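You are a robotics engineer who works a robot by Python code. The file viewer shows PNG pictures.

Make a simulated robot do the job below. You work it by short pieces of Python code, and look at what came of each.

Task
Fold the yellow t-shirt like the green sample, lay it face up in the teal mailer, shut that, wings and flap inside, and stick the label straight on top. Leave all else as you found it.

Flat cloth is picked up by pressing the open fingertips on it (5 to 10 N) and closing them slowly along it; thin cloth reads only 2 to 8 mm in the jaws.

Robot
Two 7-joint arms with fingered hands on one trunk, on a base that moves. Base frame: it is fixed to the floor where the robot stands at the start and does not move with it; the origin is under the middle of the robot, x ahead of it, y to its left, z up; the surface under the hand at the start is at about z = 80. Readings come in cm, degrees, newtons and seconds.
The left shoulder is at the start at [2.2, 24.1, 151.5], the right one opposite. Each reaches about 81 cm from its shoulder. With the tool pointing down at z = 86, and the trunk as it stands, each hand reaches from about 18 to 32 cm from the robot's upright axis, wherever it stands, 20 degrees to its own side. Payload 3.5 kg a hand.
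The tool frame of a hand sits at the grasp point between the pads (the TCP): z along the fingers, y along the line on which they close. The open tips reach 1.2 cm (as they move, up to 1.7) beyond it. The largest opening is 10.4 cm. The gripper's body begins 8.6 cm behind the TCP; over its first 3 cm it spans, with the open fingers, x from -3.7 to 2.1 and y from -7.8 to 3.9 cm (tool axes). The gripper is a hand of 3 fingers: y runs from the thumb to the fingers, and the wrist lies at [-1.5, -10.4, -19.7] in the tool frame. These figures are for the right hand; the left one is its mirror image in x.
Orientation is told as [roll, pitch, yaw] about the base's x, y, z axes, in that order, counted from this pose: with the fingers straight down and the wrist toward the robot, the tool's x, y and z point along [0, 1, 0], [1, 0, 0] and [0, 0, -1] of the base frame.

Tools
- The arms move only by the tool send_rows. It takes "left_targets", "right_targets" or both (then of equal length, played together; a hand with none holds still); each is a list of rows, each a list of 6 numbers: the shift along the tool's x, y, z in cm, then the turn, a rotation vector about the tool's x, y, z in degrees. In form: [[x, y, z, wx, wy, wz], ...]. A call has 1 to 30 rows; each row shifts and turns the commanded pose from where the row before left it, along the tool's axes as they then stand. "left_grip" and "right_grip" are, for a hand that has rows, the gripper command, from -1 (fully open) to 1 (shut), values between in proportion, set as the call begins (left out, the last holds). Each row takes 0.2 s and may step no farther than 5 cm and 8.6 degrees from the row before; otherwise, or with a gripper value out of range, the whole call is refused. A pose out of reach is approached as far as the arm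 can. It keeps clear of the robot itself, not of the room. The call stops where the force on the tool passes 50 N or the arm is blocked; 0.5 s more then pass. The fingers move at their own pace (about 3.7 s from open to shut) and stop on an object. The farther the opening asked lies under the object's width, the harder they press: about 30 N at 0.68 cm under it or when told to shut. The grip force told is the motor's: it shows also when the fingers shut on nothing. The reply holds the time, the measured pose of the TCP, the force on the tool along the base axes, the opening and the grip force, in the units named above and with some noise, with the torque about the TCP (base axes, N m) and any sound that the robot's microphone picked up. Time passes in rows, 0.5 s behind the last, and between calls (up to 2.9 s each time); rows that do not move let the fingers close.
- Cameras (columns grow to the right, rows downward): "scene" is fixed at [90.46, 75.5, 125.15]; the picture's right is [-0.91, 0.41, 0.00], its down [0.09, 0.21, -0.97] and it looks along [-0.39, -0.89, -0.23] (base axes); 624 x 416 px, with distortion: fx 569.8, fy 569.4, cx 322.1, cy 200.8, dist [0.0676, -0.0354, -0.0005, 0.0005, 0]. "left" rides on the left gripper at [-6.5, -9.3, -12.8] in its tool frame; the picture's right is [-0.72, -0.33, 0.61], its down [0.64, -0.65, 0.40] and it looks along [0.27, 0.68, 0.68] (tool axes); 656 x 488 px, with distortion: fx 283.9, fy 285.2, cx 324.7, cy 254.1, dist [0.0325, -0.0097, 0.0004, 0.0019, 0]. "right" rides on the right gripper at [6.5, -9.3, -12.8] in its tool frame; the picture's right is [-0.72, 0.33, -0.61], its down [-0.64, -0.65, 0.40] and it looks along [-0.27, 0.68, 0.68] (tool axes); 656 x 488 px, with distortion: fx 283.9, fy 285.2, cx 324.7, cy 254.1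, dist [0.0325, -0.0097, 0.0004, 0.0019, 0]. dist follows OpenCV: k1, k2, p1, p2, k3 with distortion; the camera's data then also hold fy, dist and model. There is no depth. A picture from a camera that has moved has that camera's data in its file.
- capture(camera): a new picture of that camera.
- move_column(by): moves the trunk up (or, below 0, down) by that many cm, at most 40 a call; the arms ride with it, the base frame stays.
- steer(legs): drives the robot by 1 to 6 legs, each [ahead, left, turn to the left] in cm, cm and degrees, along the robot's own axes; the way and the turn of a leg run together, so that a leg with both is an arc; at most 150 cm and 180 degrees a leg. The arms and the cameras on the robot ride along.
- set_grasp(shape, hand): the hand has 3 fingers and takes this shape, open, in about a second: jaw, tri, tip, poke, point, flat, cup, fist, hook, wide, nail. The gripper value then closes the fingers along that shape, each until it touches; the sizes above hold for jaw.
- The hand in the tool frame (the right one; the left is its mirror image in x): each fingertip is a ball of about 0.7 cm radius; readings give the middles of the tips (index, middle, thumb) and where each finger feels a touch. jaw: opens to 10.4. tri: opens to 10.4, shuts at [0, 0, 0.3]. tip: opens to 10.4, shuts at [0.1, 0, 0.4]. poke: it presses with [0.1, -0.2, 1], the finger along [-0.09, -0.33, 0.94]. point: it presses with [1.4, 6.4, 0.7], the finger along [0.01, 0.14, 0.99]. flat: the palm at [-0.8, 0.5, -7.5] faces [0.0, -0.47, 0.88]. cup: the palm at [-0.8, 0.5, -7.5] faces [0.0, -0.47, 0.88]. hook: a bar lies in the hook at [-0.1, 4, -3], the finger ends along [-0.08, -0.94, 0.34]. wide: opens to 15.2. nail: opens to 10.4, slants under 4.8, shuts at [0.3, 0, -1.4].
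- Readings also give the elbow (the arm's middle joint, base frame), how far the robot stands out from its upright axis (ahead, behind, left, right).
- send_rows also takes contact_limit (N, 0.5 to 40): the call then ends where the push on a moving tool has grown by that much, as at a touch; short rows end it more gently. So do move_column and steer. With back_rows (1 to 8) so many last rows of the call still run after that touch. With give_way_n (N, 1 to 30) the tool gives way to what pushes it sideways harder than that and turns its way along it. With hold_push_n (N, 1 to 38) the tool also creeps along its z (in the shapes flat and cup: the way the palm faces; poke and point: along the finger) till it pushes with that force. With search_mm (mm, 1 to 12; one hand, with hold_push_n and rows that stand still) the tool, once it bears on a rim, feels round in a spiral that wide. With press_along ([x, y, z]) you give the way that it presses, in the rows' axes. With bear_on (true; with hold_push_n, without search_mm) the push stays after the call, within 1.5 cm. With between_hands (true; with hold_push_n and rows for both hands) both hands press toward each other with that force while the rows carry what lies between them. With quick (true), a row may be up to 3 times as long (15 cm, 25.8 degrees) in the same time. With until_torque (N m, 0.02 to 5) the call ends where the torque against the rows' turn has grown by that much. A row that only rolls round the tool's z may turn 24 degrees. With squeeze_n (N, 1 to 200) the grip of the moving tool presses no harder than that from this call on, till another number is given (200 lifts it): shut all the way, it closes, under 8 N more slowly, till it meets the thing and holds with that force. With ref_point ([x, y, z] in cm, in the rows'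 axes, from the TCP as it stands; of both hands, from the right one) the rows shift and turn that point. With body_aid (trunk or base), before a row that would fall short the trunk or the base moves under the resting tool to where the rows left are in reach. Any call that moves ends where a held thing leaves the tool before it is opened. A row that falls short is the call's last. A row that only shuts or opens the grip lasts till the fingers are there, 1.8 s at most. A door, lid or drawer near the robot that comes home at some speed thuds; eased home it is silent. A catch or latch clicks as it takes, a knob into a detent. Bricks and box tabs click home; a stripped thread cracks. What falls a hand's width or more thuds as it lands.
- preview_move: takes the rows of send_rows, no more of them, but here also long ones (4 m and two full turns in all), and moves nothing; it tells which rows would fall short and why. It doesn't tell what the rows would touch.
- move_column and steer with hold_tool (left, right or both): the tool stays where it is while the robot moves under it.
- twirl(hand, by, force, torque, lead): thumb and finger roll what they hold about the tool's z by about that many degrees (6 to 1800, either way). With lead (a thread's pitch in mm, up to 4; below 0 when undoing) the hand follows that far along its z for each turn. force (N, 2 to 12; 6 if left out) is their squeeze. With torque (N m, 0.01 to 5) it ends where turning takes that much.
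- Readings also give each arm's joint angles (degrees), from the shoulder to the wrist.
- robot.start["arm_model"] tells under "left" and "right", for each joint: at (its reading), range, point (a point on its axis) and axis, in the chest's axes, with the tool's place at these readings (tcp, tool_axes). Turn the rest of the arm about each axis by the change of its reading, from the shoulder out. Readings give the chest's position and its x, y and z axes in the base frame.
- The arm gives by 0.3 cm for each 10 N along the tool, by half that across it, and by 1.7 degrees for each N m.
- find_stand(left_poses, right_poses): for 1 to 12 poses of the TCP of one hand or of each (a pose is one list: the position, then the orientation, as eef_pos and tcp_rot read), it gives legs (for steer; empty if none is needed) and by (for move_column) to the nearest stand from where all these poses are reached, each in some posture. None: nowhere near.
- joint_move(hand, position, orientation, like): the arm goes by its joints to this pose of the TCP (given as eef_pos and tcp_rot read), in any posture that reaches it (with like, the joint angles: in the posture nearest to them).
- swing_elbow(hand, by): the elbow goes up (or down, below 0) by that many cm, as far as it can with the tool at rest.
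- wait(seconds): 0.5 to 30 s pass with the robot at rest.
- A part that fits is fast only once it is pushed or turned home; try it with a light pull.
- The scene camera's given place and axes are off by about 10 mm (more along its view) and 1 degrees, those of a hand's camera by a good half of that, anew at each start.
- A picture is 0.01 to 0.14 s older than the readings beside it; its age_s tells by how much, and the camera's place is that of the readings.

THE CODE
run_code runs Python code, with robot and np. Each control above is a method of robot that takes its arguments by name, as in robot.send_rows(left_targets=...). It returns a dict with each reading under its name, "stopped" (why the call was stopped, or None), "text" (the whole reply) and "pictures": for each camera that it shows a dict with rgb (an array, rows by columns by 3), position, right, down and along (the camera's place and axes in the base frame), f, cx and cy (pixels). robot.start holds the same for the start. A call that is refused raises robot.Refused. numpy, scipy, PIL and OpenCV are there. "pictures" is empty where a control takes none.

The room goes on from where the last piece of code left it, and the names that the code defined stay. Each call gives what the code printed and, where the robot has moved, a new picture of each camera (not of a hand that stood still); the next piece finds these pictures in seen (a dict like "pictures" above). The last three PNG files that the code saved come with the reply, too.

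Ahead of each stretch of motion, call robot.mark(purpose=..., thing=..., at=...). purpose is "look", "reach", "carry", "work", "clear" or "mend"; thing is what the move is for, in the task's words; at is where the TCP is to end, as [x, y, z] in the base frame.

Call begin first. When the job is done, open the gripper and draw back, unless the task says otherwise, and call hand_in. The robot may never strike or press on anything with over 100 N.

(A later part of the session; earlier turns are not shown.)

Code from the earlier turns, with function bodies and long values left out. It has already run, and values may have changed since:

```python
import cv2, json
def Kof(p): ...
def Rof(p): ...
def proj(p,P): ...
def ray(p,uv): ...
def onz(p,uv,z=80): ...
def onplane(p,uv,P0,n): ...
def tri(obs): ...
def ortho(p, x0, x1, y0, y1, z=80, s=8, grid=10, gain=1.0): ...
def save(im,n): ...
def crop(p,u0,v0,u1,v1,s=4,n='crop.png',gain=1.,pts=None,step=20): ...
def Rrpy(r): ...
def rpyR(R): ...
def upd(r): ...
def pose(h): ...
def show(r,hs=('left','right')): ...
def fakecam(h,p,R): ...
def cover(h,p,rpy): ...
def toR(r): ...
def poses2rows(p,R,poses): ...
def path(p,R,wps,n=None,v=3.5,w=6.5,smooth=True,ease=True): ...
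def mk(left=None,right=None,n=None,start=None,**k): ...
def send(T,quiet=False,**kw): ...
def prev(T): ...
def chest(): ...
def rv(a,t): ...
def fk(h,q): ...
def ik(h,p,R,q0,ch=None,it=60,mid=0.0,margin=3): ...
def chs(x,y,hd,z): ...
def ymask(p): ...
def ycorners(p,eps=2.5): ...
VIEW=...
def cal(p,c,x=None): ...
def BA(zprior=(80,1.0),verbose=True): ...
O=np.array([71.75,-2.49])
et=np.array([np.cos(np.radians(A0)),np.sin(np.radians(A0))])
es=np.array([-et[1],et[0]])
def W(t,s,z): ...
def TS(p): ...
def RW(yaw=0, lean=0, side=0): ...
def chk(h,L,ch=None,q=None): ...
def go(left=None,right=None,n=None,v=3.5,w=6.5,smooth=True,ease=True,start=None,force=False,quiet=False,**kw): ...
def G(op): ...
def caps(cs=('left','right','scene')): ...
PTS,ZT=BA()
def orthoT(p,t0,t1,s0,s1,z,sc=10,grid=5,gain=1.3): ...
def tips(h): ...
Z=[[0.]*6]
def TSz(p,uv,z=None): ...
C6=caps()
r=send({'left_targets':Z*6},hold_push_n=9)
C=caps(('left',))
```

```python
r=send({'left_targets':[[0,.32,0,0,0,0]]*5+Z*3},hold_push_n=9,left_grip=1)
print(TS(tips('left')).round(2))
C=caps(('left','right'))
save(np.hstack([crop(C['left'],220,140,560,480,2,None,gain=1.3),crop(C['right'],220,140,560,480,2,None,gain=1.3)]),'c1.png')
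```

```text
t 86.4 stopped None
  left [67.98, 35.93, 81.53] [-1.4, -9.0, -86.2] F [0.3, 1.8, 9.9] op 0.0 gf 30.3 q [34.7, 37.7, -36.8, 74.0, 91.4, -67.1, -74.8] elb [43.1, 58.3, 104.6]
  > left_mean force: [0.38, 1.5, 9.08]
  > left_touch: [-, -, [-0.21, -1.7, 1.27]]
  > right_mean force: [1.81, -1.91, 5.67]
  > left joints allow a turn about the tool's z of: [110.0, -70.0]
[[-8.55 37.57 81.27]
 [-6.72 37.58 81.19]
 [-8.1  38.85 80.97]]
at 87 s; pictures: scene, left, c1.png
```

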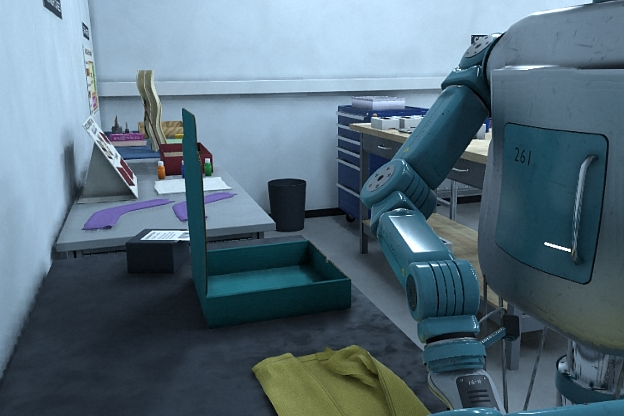

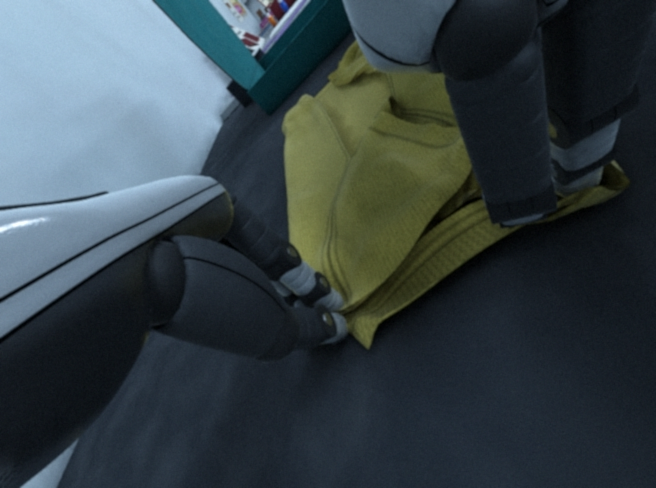

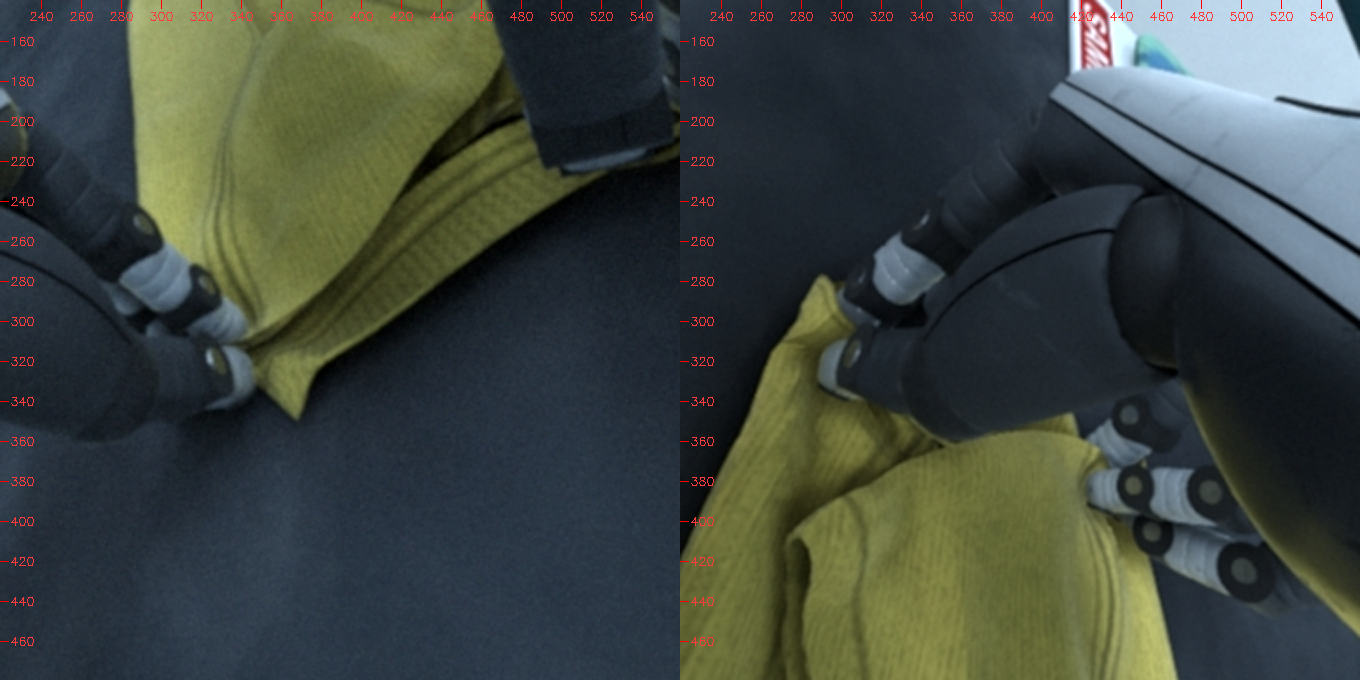

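```python
robot.mark(purpose='work',thing='yellow t-shirt: fold it in half',at=list(W(-6.8,3.0,84.0)))
prof=[(36.3,84.2),(31,92.0),(25,97.0),(19.5,98.5),(13.5,96.3),(8,91.2),(4.6,86.5),(3.0,84.0)]
fr=np.linspace(0,1,len(prof)+1)[1:]
Lw=[(W(-7.9+1.1*f,s,z),RW(-80+12*f**2,0,9-21*f)) for (s,z),f in zip(prof,fr)]
Rw=[(W(-19.8+1.1*f,s-.2,z),RW(80,0,-25*f)) for (s,z),f in zip(prof,fr)]
r=go(left=Lw,right=Rw,n=27)
C=caps()
save(np.hstack([orthoT(C['left'],-28,2,-10,30,ZT+2,14),orthoT(C['right'],-28,2,-10,30,ZT+2,14)]),'o1.png')
crop(C['scene'],220,280,460,416,5,'c1.png',gain=1.3)
```

```text
t 92.7 stopped None
  left [65.41, 1.24, 83.75] [4.3, 11.1, -73.5] F [0.2, 1.1, 3.7] op 0.0 gf 30.0 q [65.1, -10.4, -82.7, 51.3, 57.3, -55.1, -6.0] elb [51.4, 31.9, 110.9]
  right [53.57, 2.24, 83.82] [4.6, -24.5, 73.0] F [0.4, -1.3, 4.4] op 0.0 gf 29.7 q [31.5, 53.8, -60.7, 98.9, 119.9, -38.8, -80.9] elb [29.2, -28.7, 108.1]
  > left joints allow a turn about the tool's z of: [20.0, -60.0]
  > right joints allow a turn about the tool's z of: [20.0, -130.0]
at 93 s; pictures: scene, right, left, o1.png, c1.png
```

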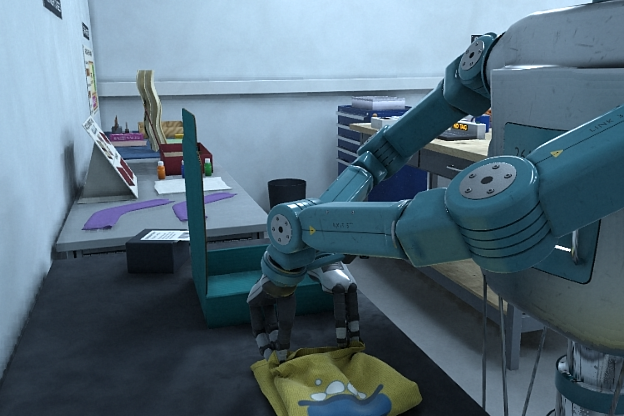

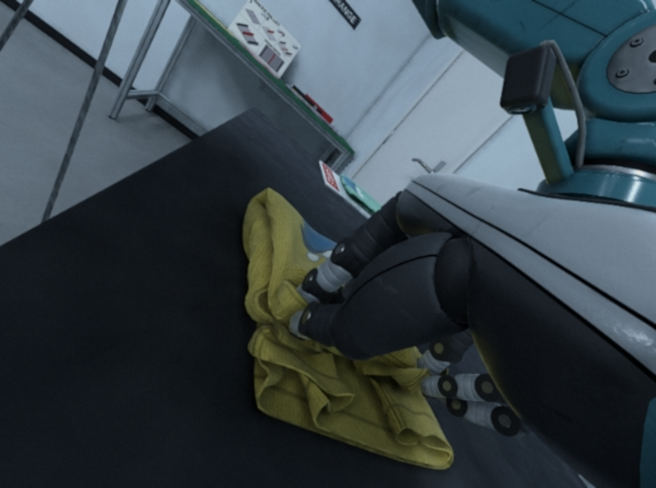

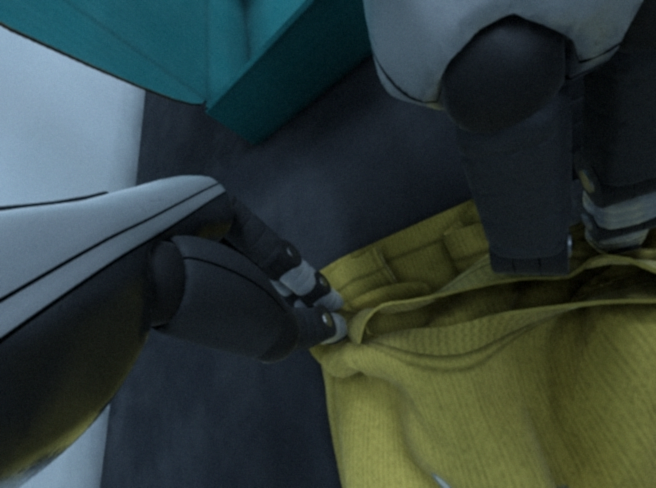

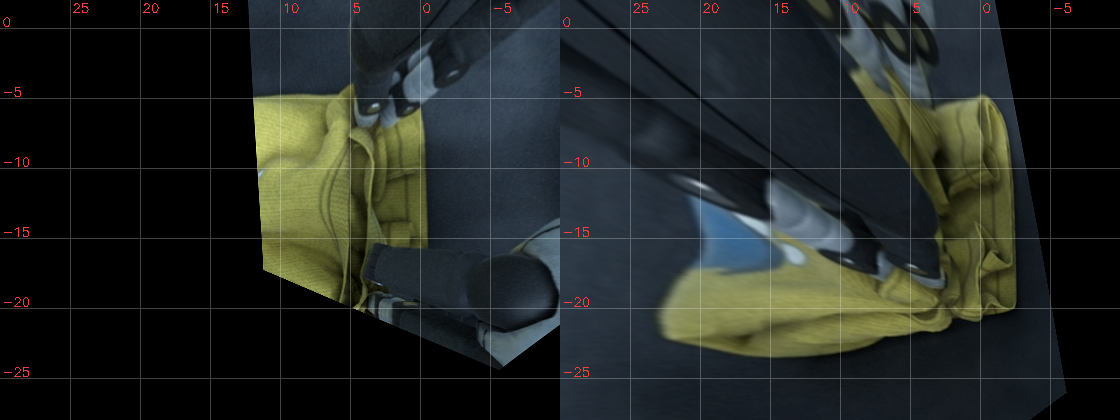

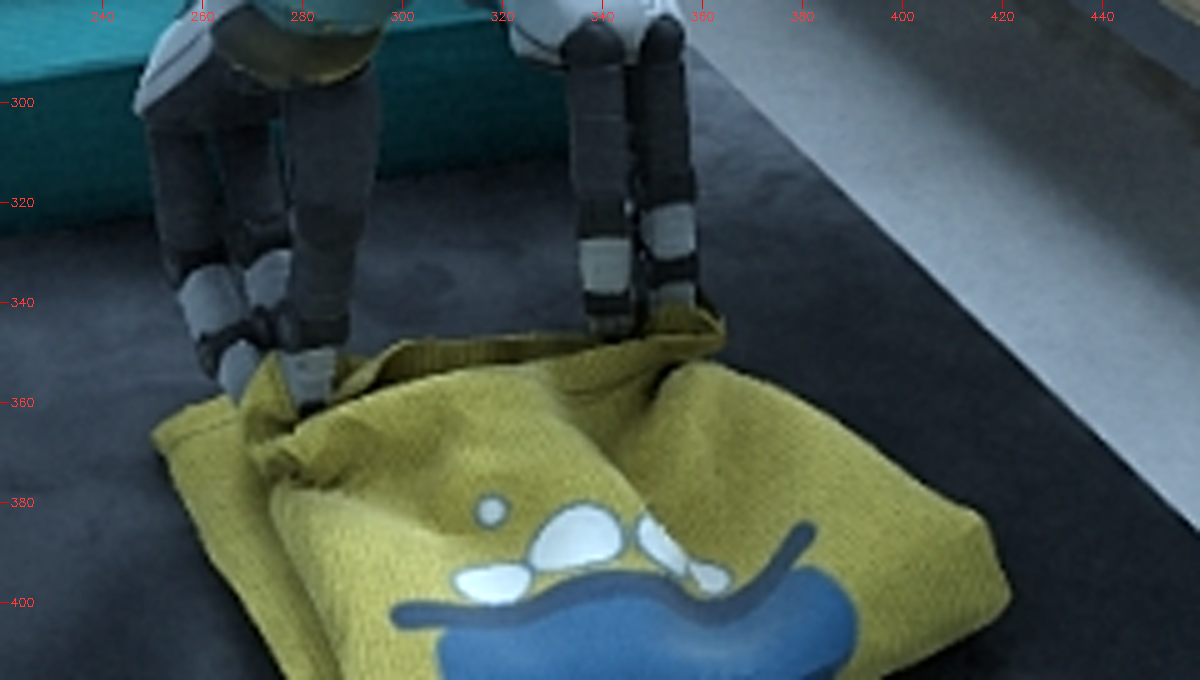

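```python
crop(C['right'],220,160,460,480,3,'c2.png',gain=1.6)
for a,b in[((415,382),(268,187)),((421,399),(247,207)),((381,385),(304,221))]:
    Xc,e=tri([(C['scene'],a),(C['right'],b)]);print(TS(Xc).round(1),e)
for z in(.5,1.5,2.5): print(z,TSz(C['scene'],[(421,399),(398,414),(415,382),(385,364),(275,380),(288,414),(250,367),(275,414)],ZT+z))
save(orthoT(C['scene'],-28,2,-8,25,ZT+1.5,20),'o1.png')
```

```text
[-22.8  17.   83.9] [0.0, 0.0]
[-23.5  17.   81.1] [0.26, 0.26]
[-18.3  15.8  83.7] [0.01, 0.01]
0.5 [[-24.1, 16.3], [-19.6, 18.5], [-25.3, 12.1], [-23.4, 5.9], [-6.1, 4.8], [-5.8, 13.7], [-3.4, -0.2], [-4.2, 13.1]]
1.5 [[-23.3, 17.7], [-18.9, 19.9], [-24.5, 13.6], [-22.6, 7.6], [-5.8, 6.5], [-5.4, 15.2], [-3.1, 1.6], [-3.8, 14.6]]
2.5 [[-22.6, 19.2], [-18.2, 21.2], [-23.7, 15.2], [-21.9, 9.2], [-5.4, 8.2], [-5.1, 16.7], [-2.8, 3.4], [-3.5, 16.1]]
at 93 s; pictures: c2.png, o1.png
```

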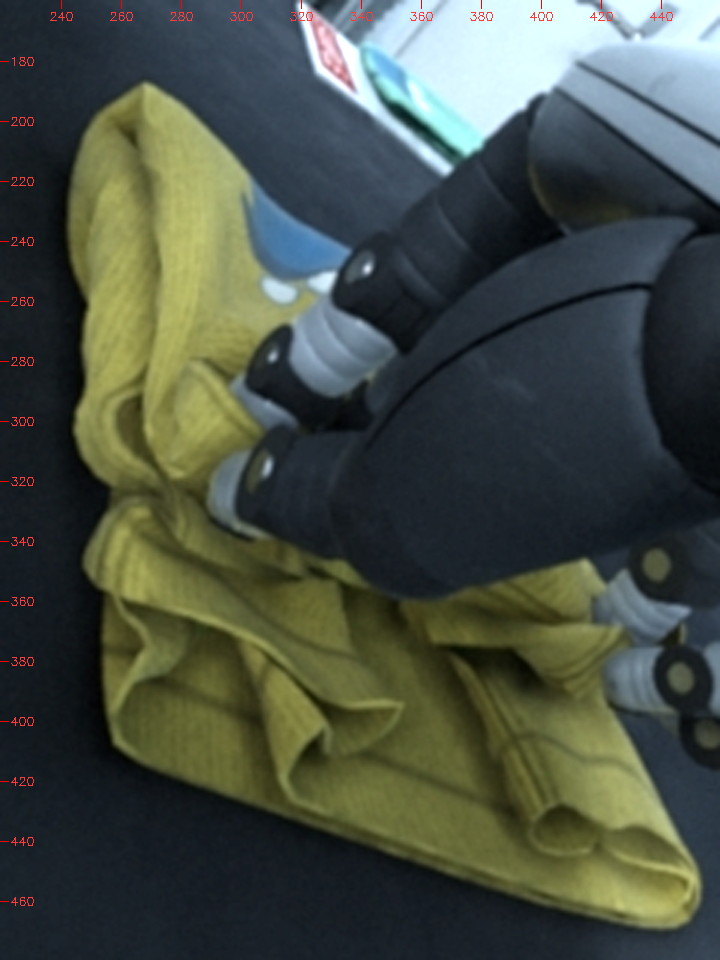

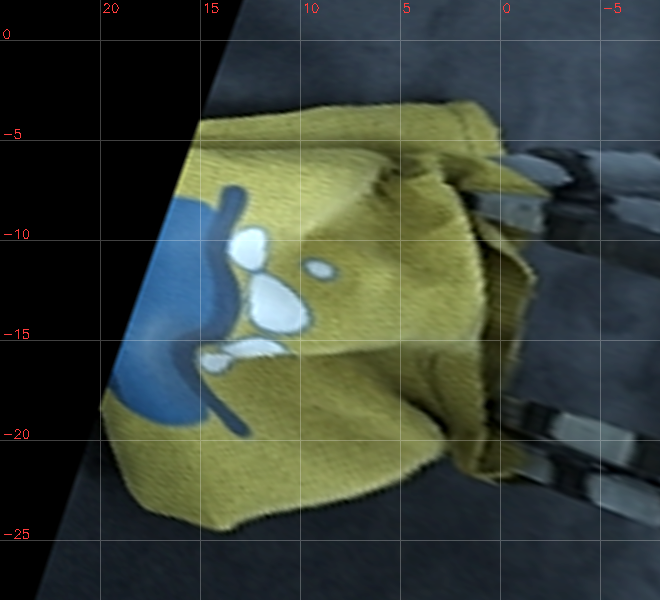

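```python
r=go(left=[(W(-5.2,2.6,83.9),RW(-68,0,-12))],right=[(W(-18.5,2.3,83.9),RW(80,0,-25))],n=4,quiet=True)
robot.mark(purpose='clear',thing='yellow t-shirt, collar tips',at=list(W(-5.8,1.2,87)))
r=go(left=[(W(-5.4,1.6,84.2),RW(-68,0,-10)),(W(-6.0,1.4,87),RW(-68,0,-5))],right=[(W(-18.5,1.3,84.2),RW(80,0,-20)),(W(-18.5,1.1,87),RW(80,0,-12))],n=9,left_grip=G(3),right_grip=G(3))
C=caps()
save(np.hstack([orthoT(C['left'],-28,2,-10,30,ZT+2.5,14),orthoT(C['right'],-28,2,-10,30,ZT+2.5,14)]),'o1.png')
crop(C['scene'],220,280,460,416,5,'c1.png',gain=1.3)
```

```text
t 96.6 stopped None
  left [65.97, -0.41, 87.02] [2.2, 5.0, -74.2] F [0.2, 0.5, 3.4] op 3.18 gf 0.1 q [69.4, -7.6, -85.2, 56.0, 64.3, -50.3, -4.4] elb [52.8, 33.2, 112.5]
  right [53.48, 0.52, 87.03] [2.1, -12.1, 73.2] F [0.8, -2.1, 2.3] op 3.11 gf 0.0 q [45.3, 60.0, -70.8, 111.2, 97.8, -37.5, -51.6] elb [30.8, -30.8, 112.4]
  > left joints allow a turn about the tool's z of: [20.0, -60.0]
  > right joints allow a turn about the tool's z of: [10.0, -110.0]
at 97 s; pictures: scene, right, left, o1.png, c1.png
```

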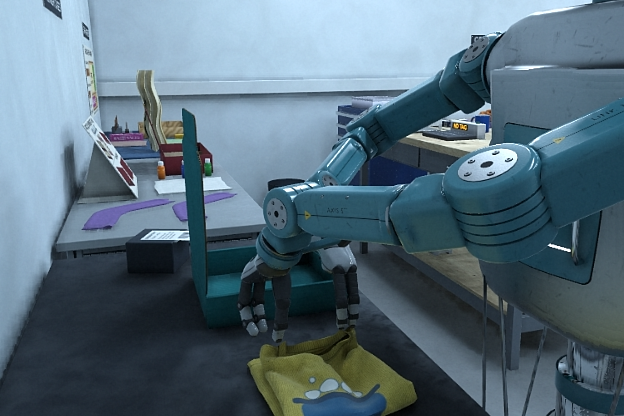

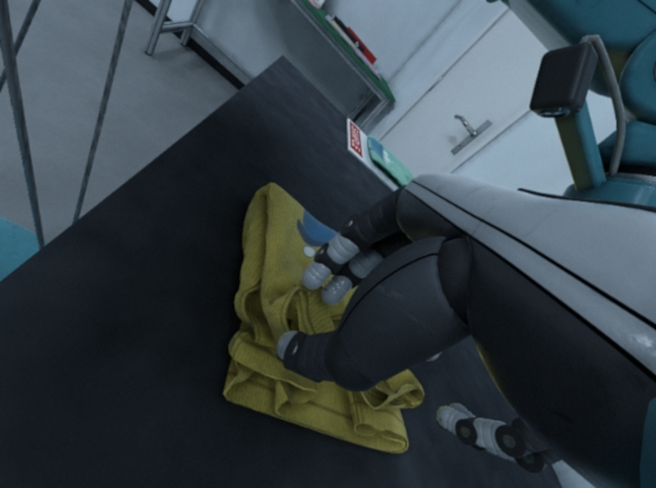

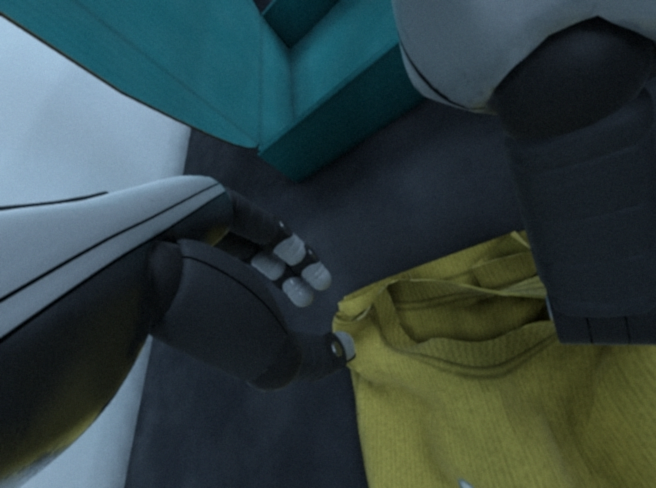

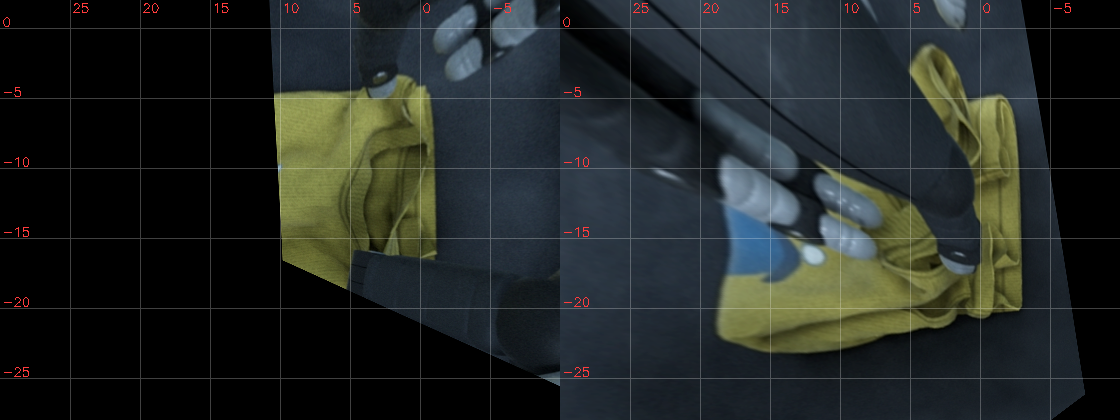

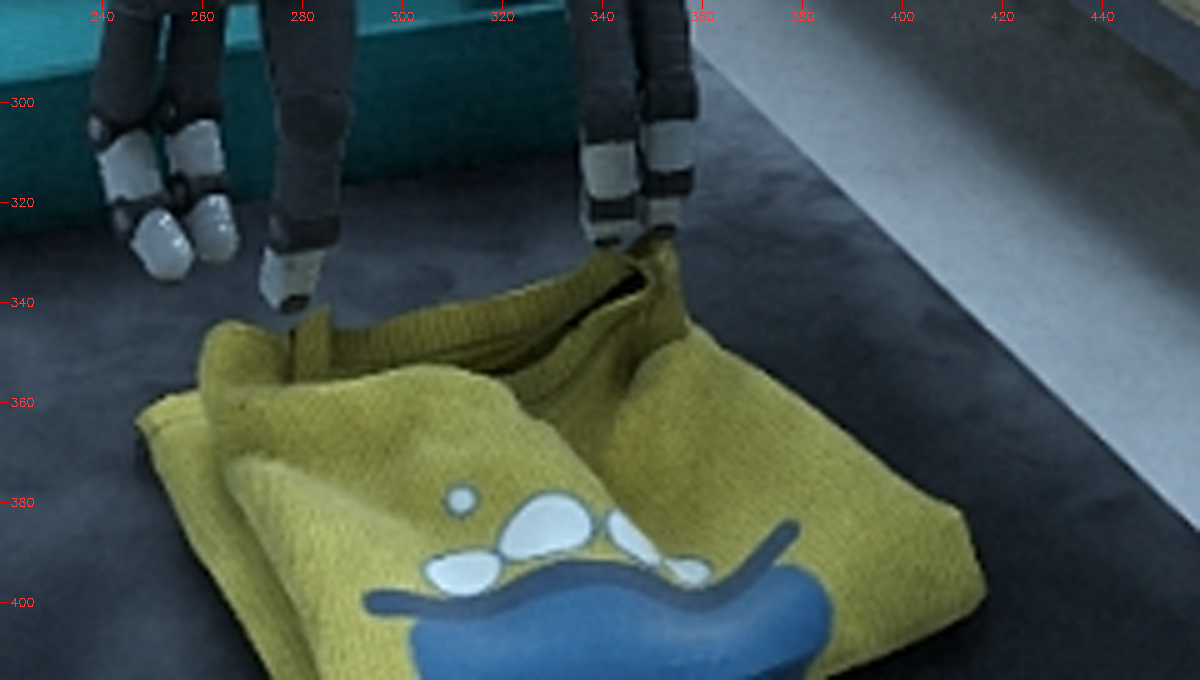

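```python
robot.mark(purpose='work',thing='yellow t-shirt: smooth the collar flat',at=list(W(-7,-4,84.2)))
r=go(left=[(W(-6.6,1.2,85),RW(-66,0,-3)),(W(-7,-1,84.2),RW(-64,0,0)),(W(-7.2,-4.3,84.1),RW(-62,0,2))],
     right=[(W(-18.6,1.0,85.2),RW(80,0,-8)),(W(-18.6,-1,84.5),RW(80,0,-4)),(W(-18.6,-4.3,84.3),RW(80,0,0))],n=8,quiet=True)
robot.mark(purpose='reach',thing='folded yellow t-shirt, fold end',at=list(W(-8,19,82)))
r=go(left=[(W(-7.2,-3.5,87.3),RW(-64,0,2)),(W(-7.5,8,89),RW(-73,0,5)),(W(-7.8,19,88.5),RW(-82,0,8))],
     right=[(W(-18.8,-3.5,87.5),RW(80,0,0)),(W(-19,8,89),RW(81,0,3)),(W(-19.3,18,88.5),RW(82,0,6))],left_grip=G(5),right_grip=G(5))
C=caps();C7=C
save(np.hstack([orthoT(C['left'],-28,2,-10,30,ZT+2.5,14),orthoT(C['right'],-28,2,-10,30,ZT+2.5,14)]),'o1.png')
crop(C['scene'],220,280,460,416,5,'c1.png',gain=1.3)
```

```text
t 101.0 stopped None
  left [65.95, 17.22, 88.57] [-0.5, -8.2, -88.0] F [0.8, 0.2, 4.9] op 4.87 gf 0.0 q [64.0, 31.2, -79.6, 87.4, 91.1, -43.8, -39.2] elb [52.0, 53.4, 111.5]
  right [54.5, 17.54, 88.41] [-0.6, 6.1, 75.6] F [0.9, -2.8, 1.3] op 4.9 gf 0.0 q [58.2, 23.8, -79.6, 108.9, 56.7, -64.2, -1.9] elb [43.8, -17.0, 108.3]
  > left joints allow a turn about the tool's z of: [130.0, -70.0]
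  > right joints allow a turn about the tool's z of: [90.0, -100.0]
at 101 s; pictures: scene, right, left, o1.png, c1.png
```

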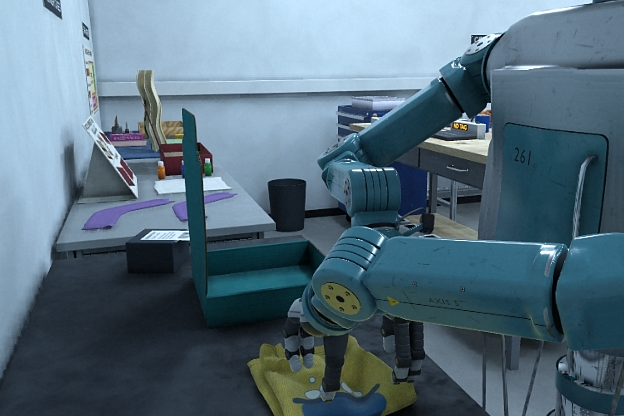

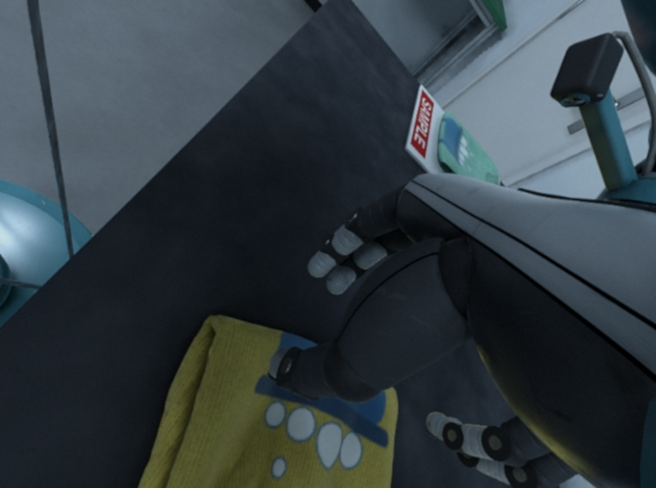

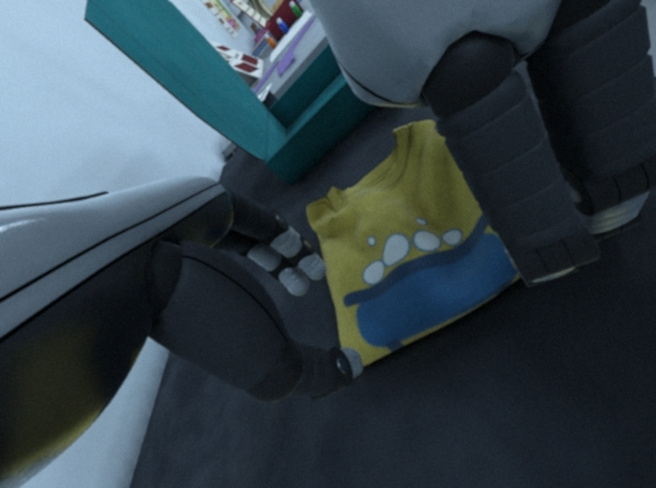

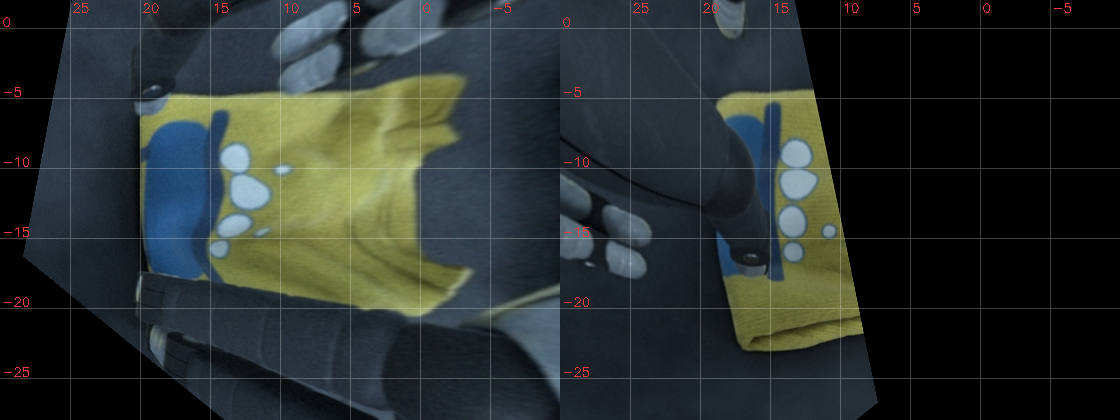

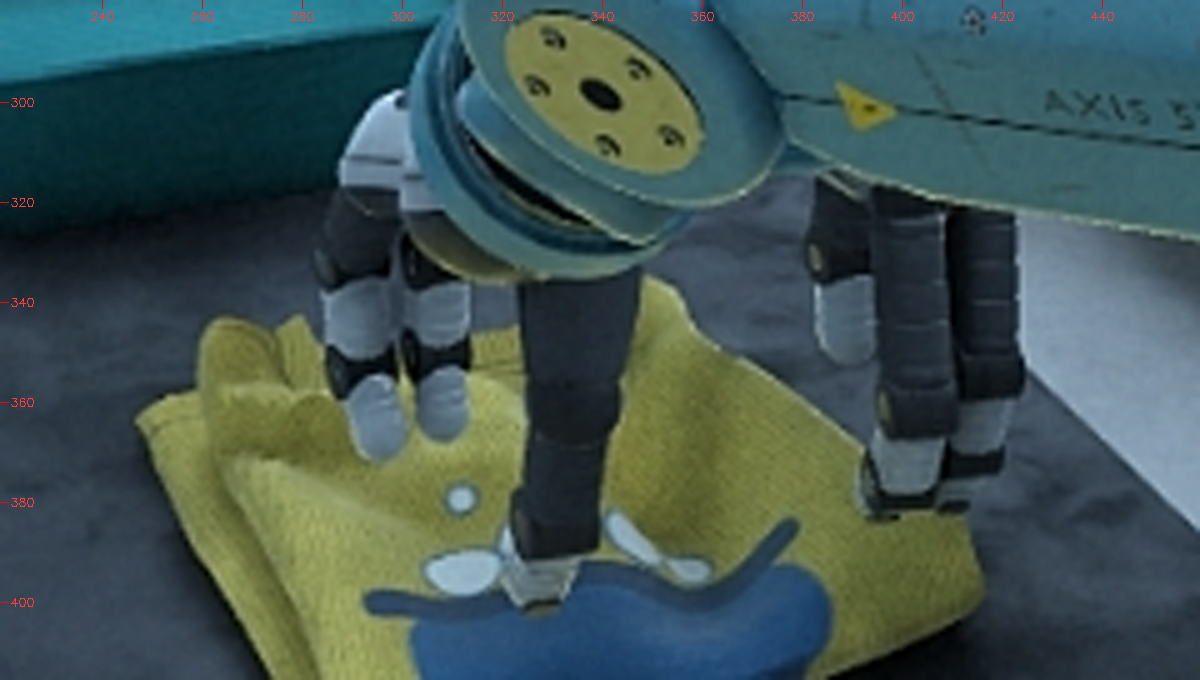

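```python
V={n:cal(p,c) for n,(c,p) in VIEW.items()}
save(np.hstack([orthoT(V['R0'],-30,5,-50,-12,86.2,16,gain=1.8),orthoT(V['R2'],-30,5,-50,-12,86.2,16,gain=1.8)]),'o1.png')
def orthoV(p,tp,s0,s1,z0,z1,sc=14,grid=5,gain=1.6,tilt=0,zh=86.2):
    H=int((z1-z0)*sc);Wd=int((s1-s0)*sc)
    ZZ,SS=np.meshgrid(z1-(np.arange(H)+.5)/sc,s1-(np.arange(Wd)+.5)/sc,indexing='ij')
    TT=tp+(ZZ-zh)*np.sin(np.radians(tilt));Z2=zh+(ZZ-zh)*np.cos(np.radians(tilt))
    XY=O+TT[...,None]*et+SS[...,None]*es
    uv=proj(p,np.concatenate([XY,Z2[...,None]],-1).reshape(-1,3));uv=np.nan_to_num(uv,nan=-100).astype(np.float32).reshape(H,Wd,2)
    im=np.clip(cv2.remap(p['rgb'],uv[...,0],uv[...,1],cv2.INTER_CUBIC).astype(float)*gain,0,255).astype(np.uint8);ov=im.copy()
    zs=np.arange(np.ceil(z0/grid)*grid,z1,grid);ys=np.arange(np.ceil(s0/grid)*grid,s1,grid)
    for x in zs: cv2.line(ov,(0,int((z1-x)*sc)),(Wd,int((z1-x)*sc)),(255,255,255),1)
    for y in ys: cv2.line(ov,(int((s1-y)*sc),0),(int((s1-y)*sc),H),(255,255,255),1)
    im=cv2.addWeighted(ov,.25,im,.75,0)
    for x in zs: cv2.putText(im,f'{x:g}',(2,int((z1-x)*sc)-2),0,.42,(255,60,60),1)
    for y in ys: cv2.putText(im,f'{y:g}',(int((s1-y)*sc)+2,12),0,.42,(255,60,60),1)
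    return im
for k in('bFLt','bFRt','bBLt','lidR','bFLb'): print(k,TS(PTS[k]).round(2))
save(np.hstack([orthoV(V['R0'],1.0,-53,-8,78,124,tilt=1),orthoV(V['R2'],1.0,-53,-8,78,124,tilt=1)]),'o2.png')
crop(V['S'],110,90,370,340,4,'c1.png',gain=1.6)
```

```text
bFLt [-26.27 -16.84  86.13]
bFRt [-26.09 -44.78  86.2 ]
bBLt [  0.92 -17.18  86.46]
lidR [  1.56 -43.47 113.27]
bFLb [-26.21 -17.07  80.43]
at 101 s; pictures: o1.png, o2.png, c1.png
```

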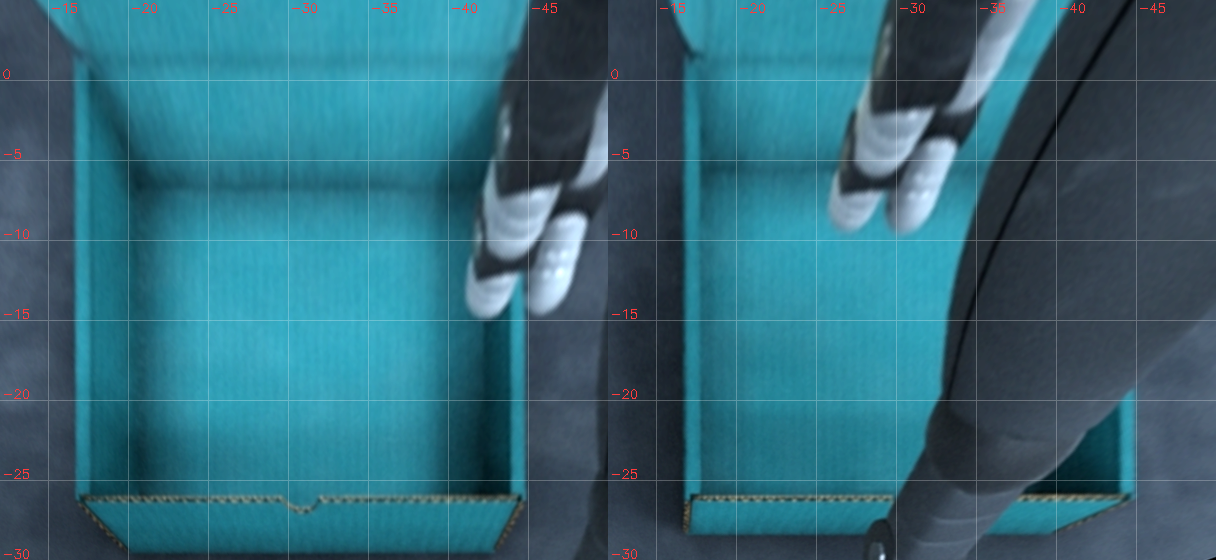

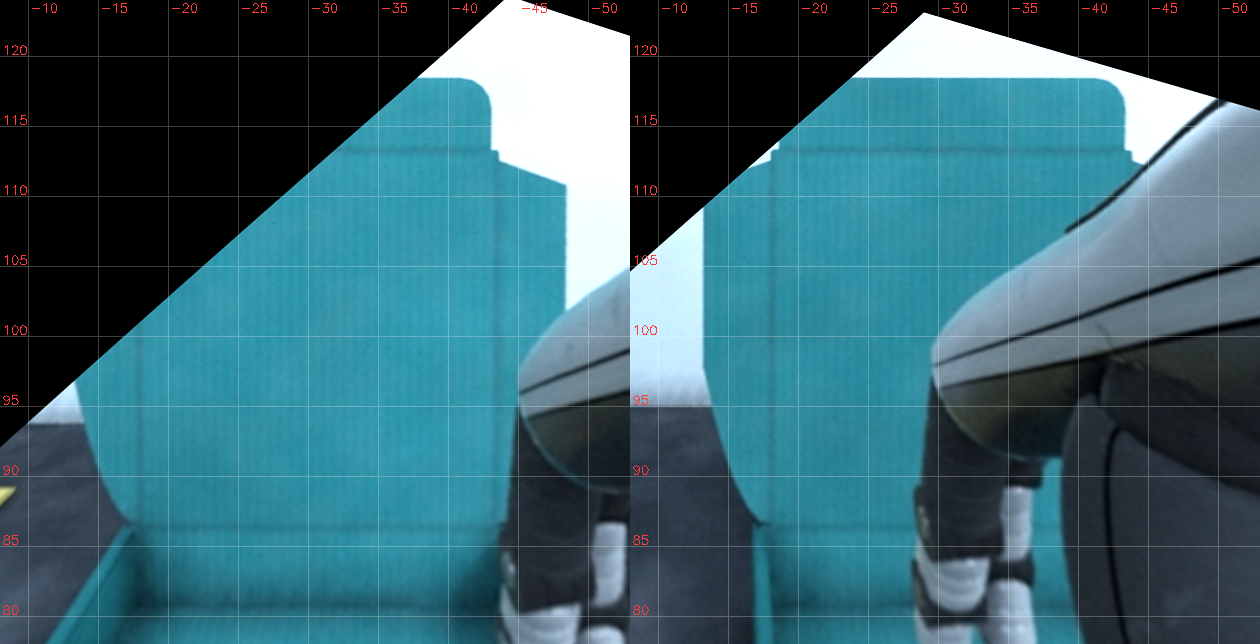

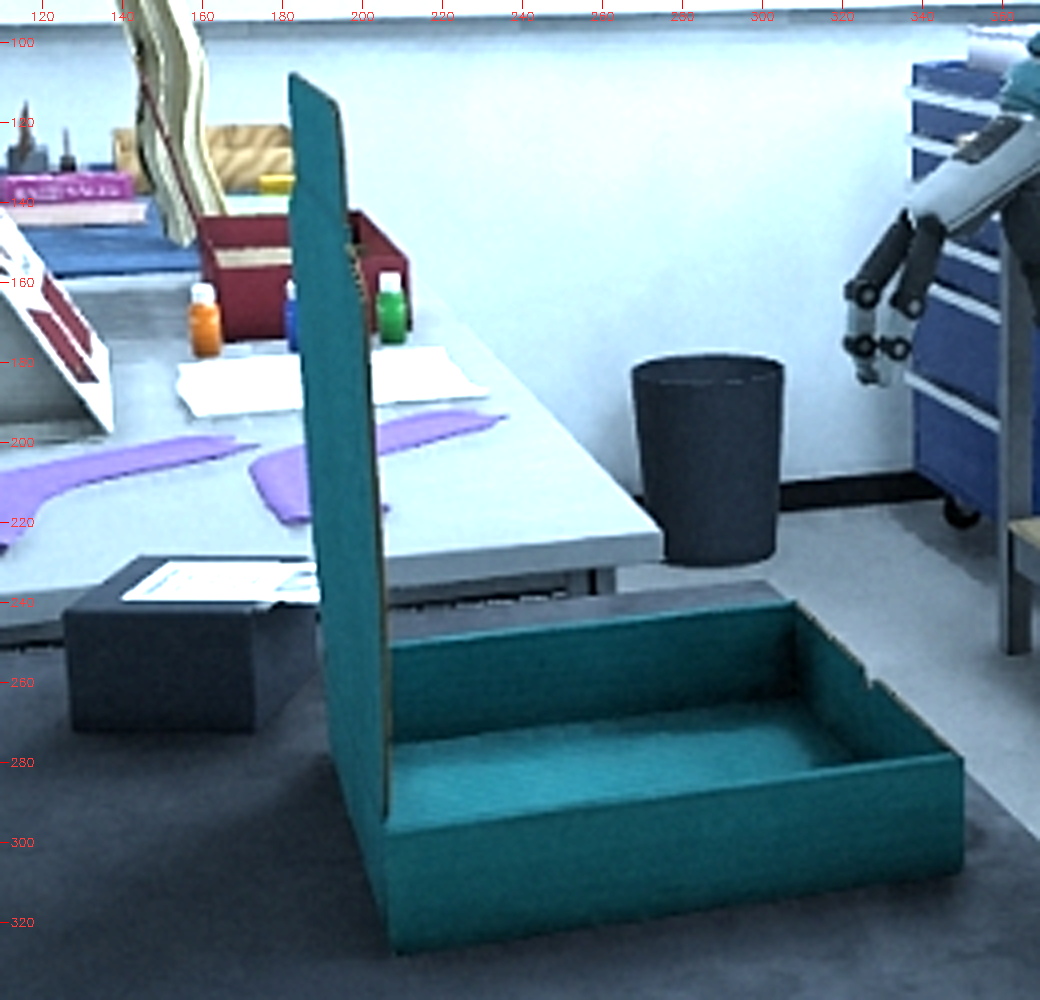

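```python
r=go(left=[(W(-7.6,18.5,82.6),RW(-84,0,12))],right=[(W(-19.2,17.6,82.6),RW(84,0,9))],n=6,contact_limit=12)
r=send({'left_targets':Z*6,'right_targets':Z*6},hold_push_n=6)
print(TS(tips('left')).round(2),TS(tips('right')).round(2))
C=caps()
save(np.hstack([crop(C['left'],220,140,560,480,2,None,gain=1.3),crop(C['right'],180,140,520,480,2,None,gain=1.3)]),'c1.png')
```

```text
t 103.9 stopped None
  left [66.14, 16.78, 82.57] [-1.7, -11.4, -90.0] F [0.6, 0.5, -0.3] op 4.87 gf 0.1 q [55.9, 25.9, -75.6, 73.9, 99.3, -43.4, -58.6] elb [50.5, 51.0, 107.7]
  right [54.56, 16.98, 82.58] [-1.1, 9.1, 78.0] F [-0.3, -0.1, 0.3] op 4.9 gf 0.0 q [54.8, 21.7, -83.3, 100.5, 54.4, -60.0, -8.3] elb [43.0, -15.8, 106.5]
  > left joints allow a turn about the tool's z of: [60.0, -10.0]
  > right joints allow a turn about the tool's z of: [110.0, -110.0]
t 105.3 stopped None
  left [66.15, 16.58, 81.81] [-1.6, -11.2, -90.0] F [-0.1, 1.4, 6.0] op 4.9 gf 0.0 q [55.3, 24.7, -75.4, 72.0, 99.3, -43.3, -59.7] elb [50.4, 50.5, 107.4]
  right [54.54, 16.94, 81.67] [-1.0, 8.6, 78.1] F [-1.2, -0.3, 6.3] op 4.87 gf 0.1 q [53.9, 21.7, -83.5, 99.1, 54.3, -58.4, -9.6] elb [42.7, -15.8, 106.2]
  > left_mean force: [0.44, 1.16, 2.46]
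  > left_touch: [-, -, [-0.46, -3.72, 1.22]]
  > right_mean force: [-0.3, 0.15, 2.06]
  > right_touch: [[1.02, 3.28, 1.25], [-0.75, 3.14, 1.21], -]
  > left joints allow a turn about the tool's z of: [50.0, -10.0]
  > right joints allow a turn about the tool's z of: [120.0, -100.0]
[[-7.83 15.17 82.03]
 [-6.22 15.23 82.05]
 [-8.1  21.49 80.8 ]] [[-19.45  20.58  80.82]
 [-17.81  20.42  80.8 ]
 [-19.57  14.19  81.8 ]]
at 105 s; pictures: scene, right, left, c1.png
```

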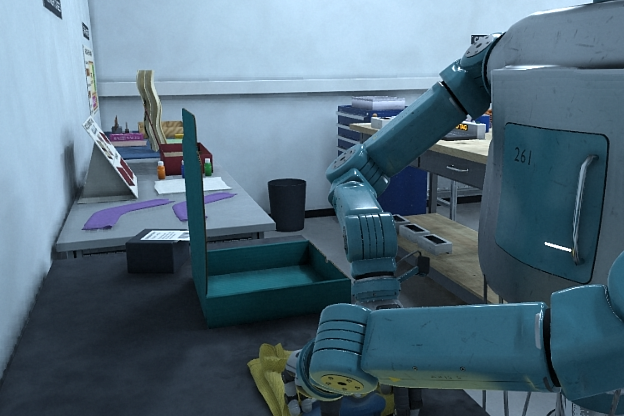

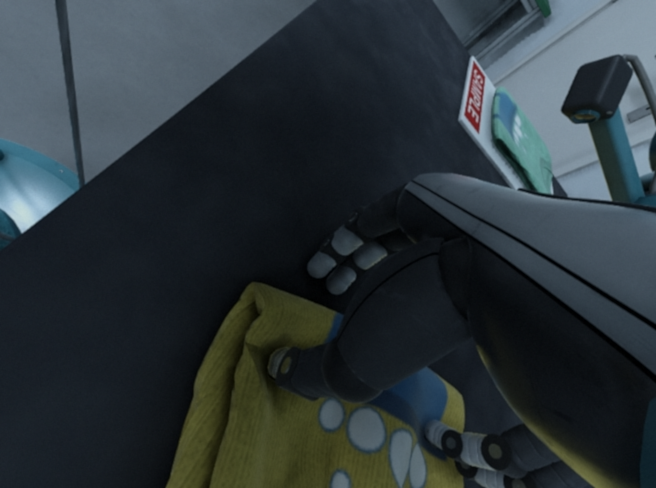

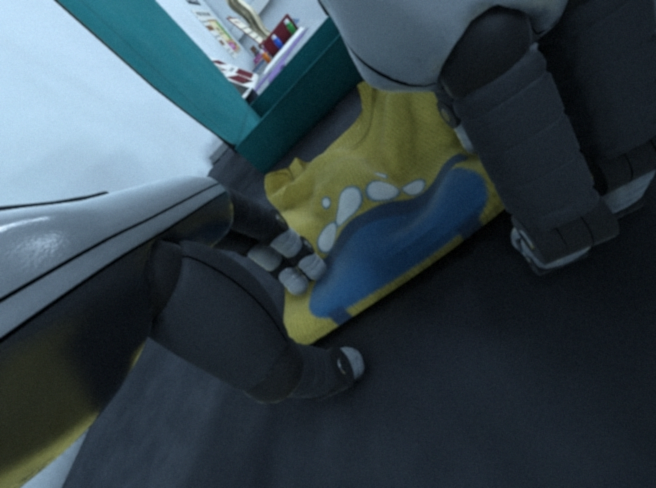

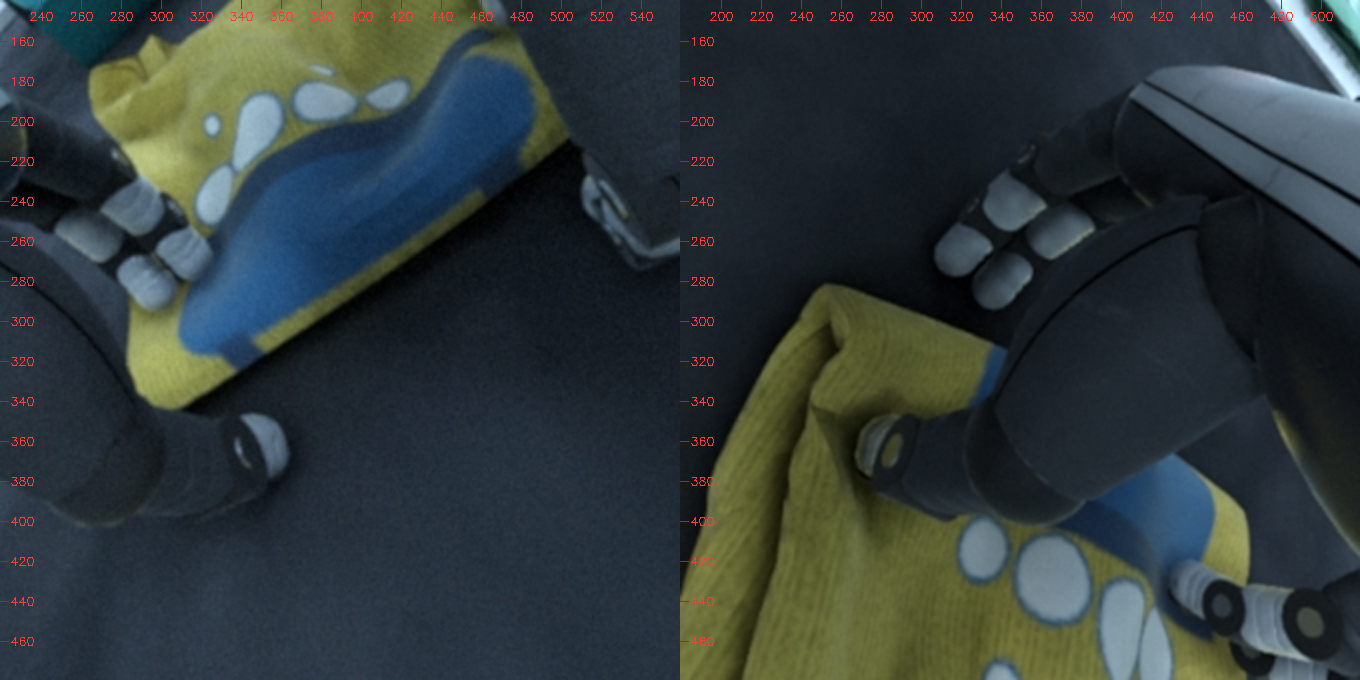

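```python
def rowsW(h,d,n):
    p,R=pose(h);v=R.T@np.r_[d[0]*et+d[1]*es,d[2]]/n
    return [[*map(float,v),0,0,0]]*n
r=send({'left_targets':rowsW('left',(0,-2.1,0),8)+Z*3,'right_targets':rowsW('right',(-.2,-2.1,0),8)+Z*3},hold_push_n=6,left_grip=1,right_grip=1)
print(TS(tips('left')).round(2),TS(tips('right')).round(2))
C=caps()
save(np.hstack([crop(C['left'],220,100,560,440,2,None,gain=1.3),crop(C['right'],180,140,520,480,2,None,gain=1.3)]),'c1.png')
```

```text
t 108.0 stopped None
  left [65.83, 14.37, 81.77] [-1.3, -12.0, -90.0] F [-0.5, 0.6, 6.0] op 0.0 gf 29.9 q [55.1, 21.9, -75.6, 70.8, 97.9, -41.9, -58.5] elb [50.5, 49.1, 107.0]
  right [54.06, 14.82, 81.63] [-1.1, 9.0, 77.9] F [-0.2, -0.5, 6.9] op 0.0 gf 30.6 q [53.5, 25.5, -83.4, 102.0, 54.6, -58.3, -10.2] elb [41.9, -17.6, 106.5]
  > left_mean force: [0.13, 0.6, 6.18]
  > right_mean force: [0.22, 1.12, 6.33]
  > left joints allow a turn about the tool's z of: [50.0, -10.0]
  > right joints allow a turn about the tool's z of: [120.0, -100.0]
[[-8.28 15.62 81.53]
 [-6.42 15.7  81.55]
 [-7.77 17.31 81.17]] [[-20.    15.67  81.13]
 [-18.47  15.68  81.1 ]
 [-19.46  13.9   81.45]]
at 110 s; pictures: scene, right, left, c1.png
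```

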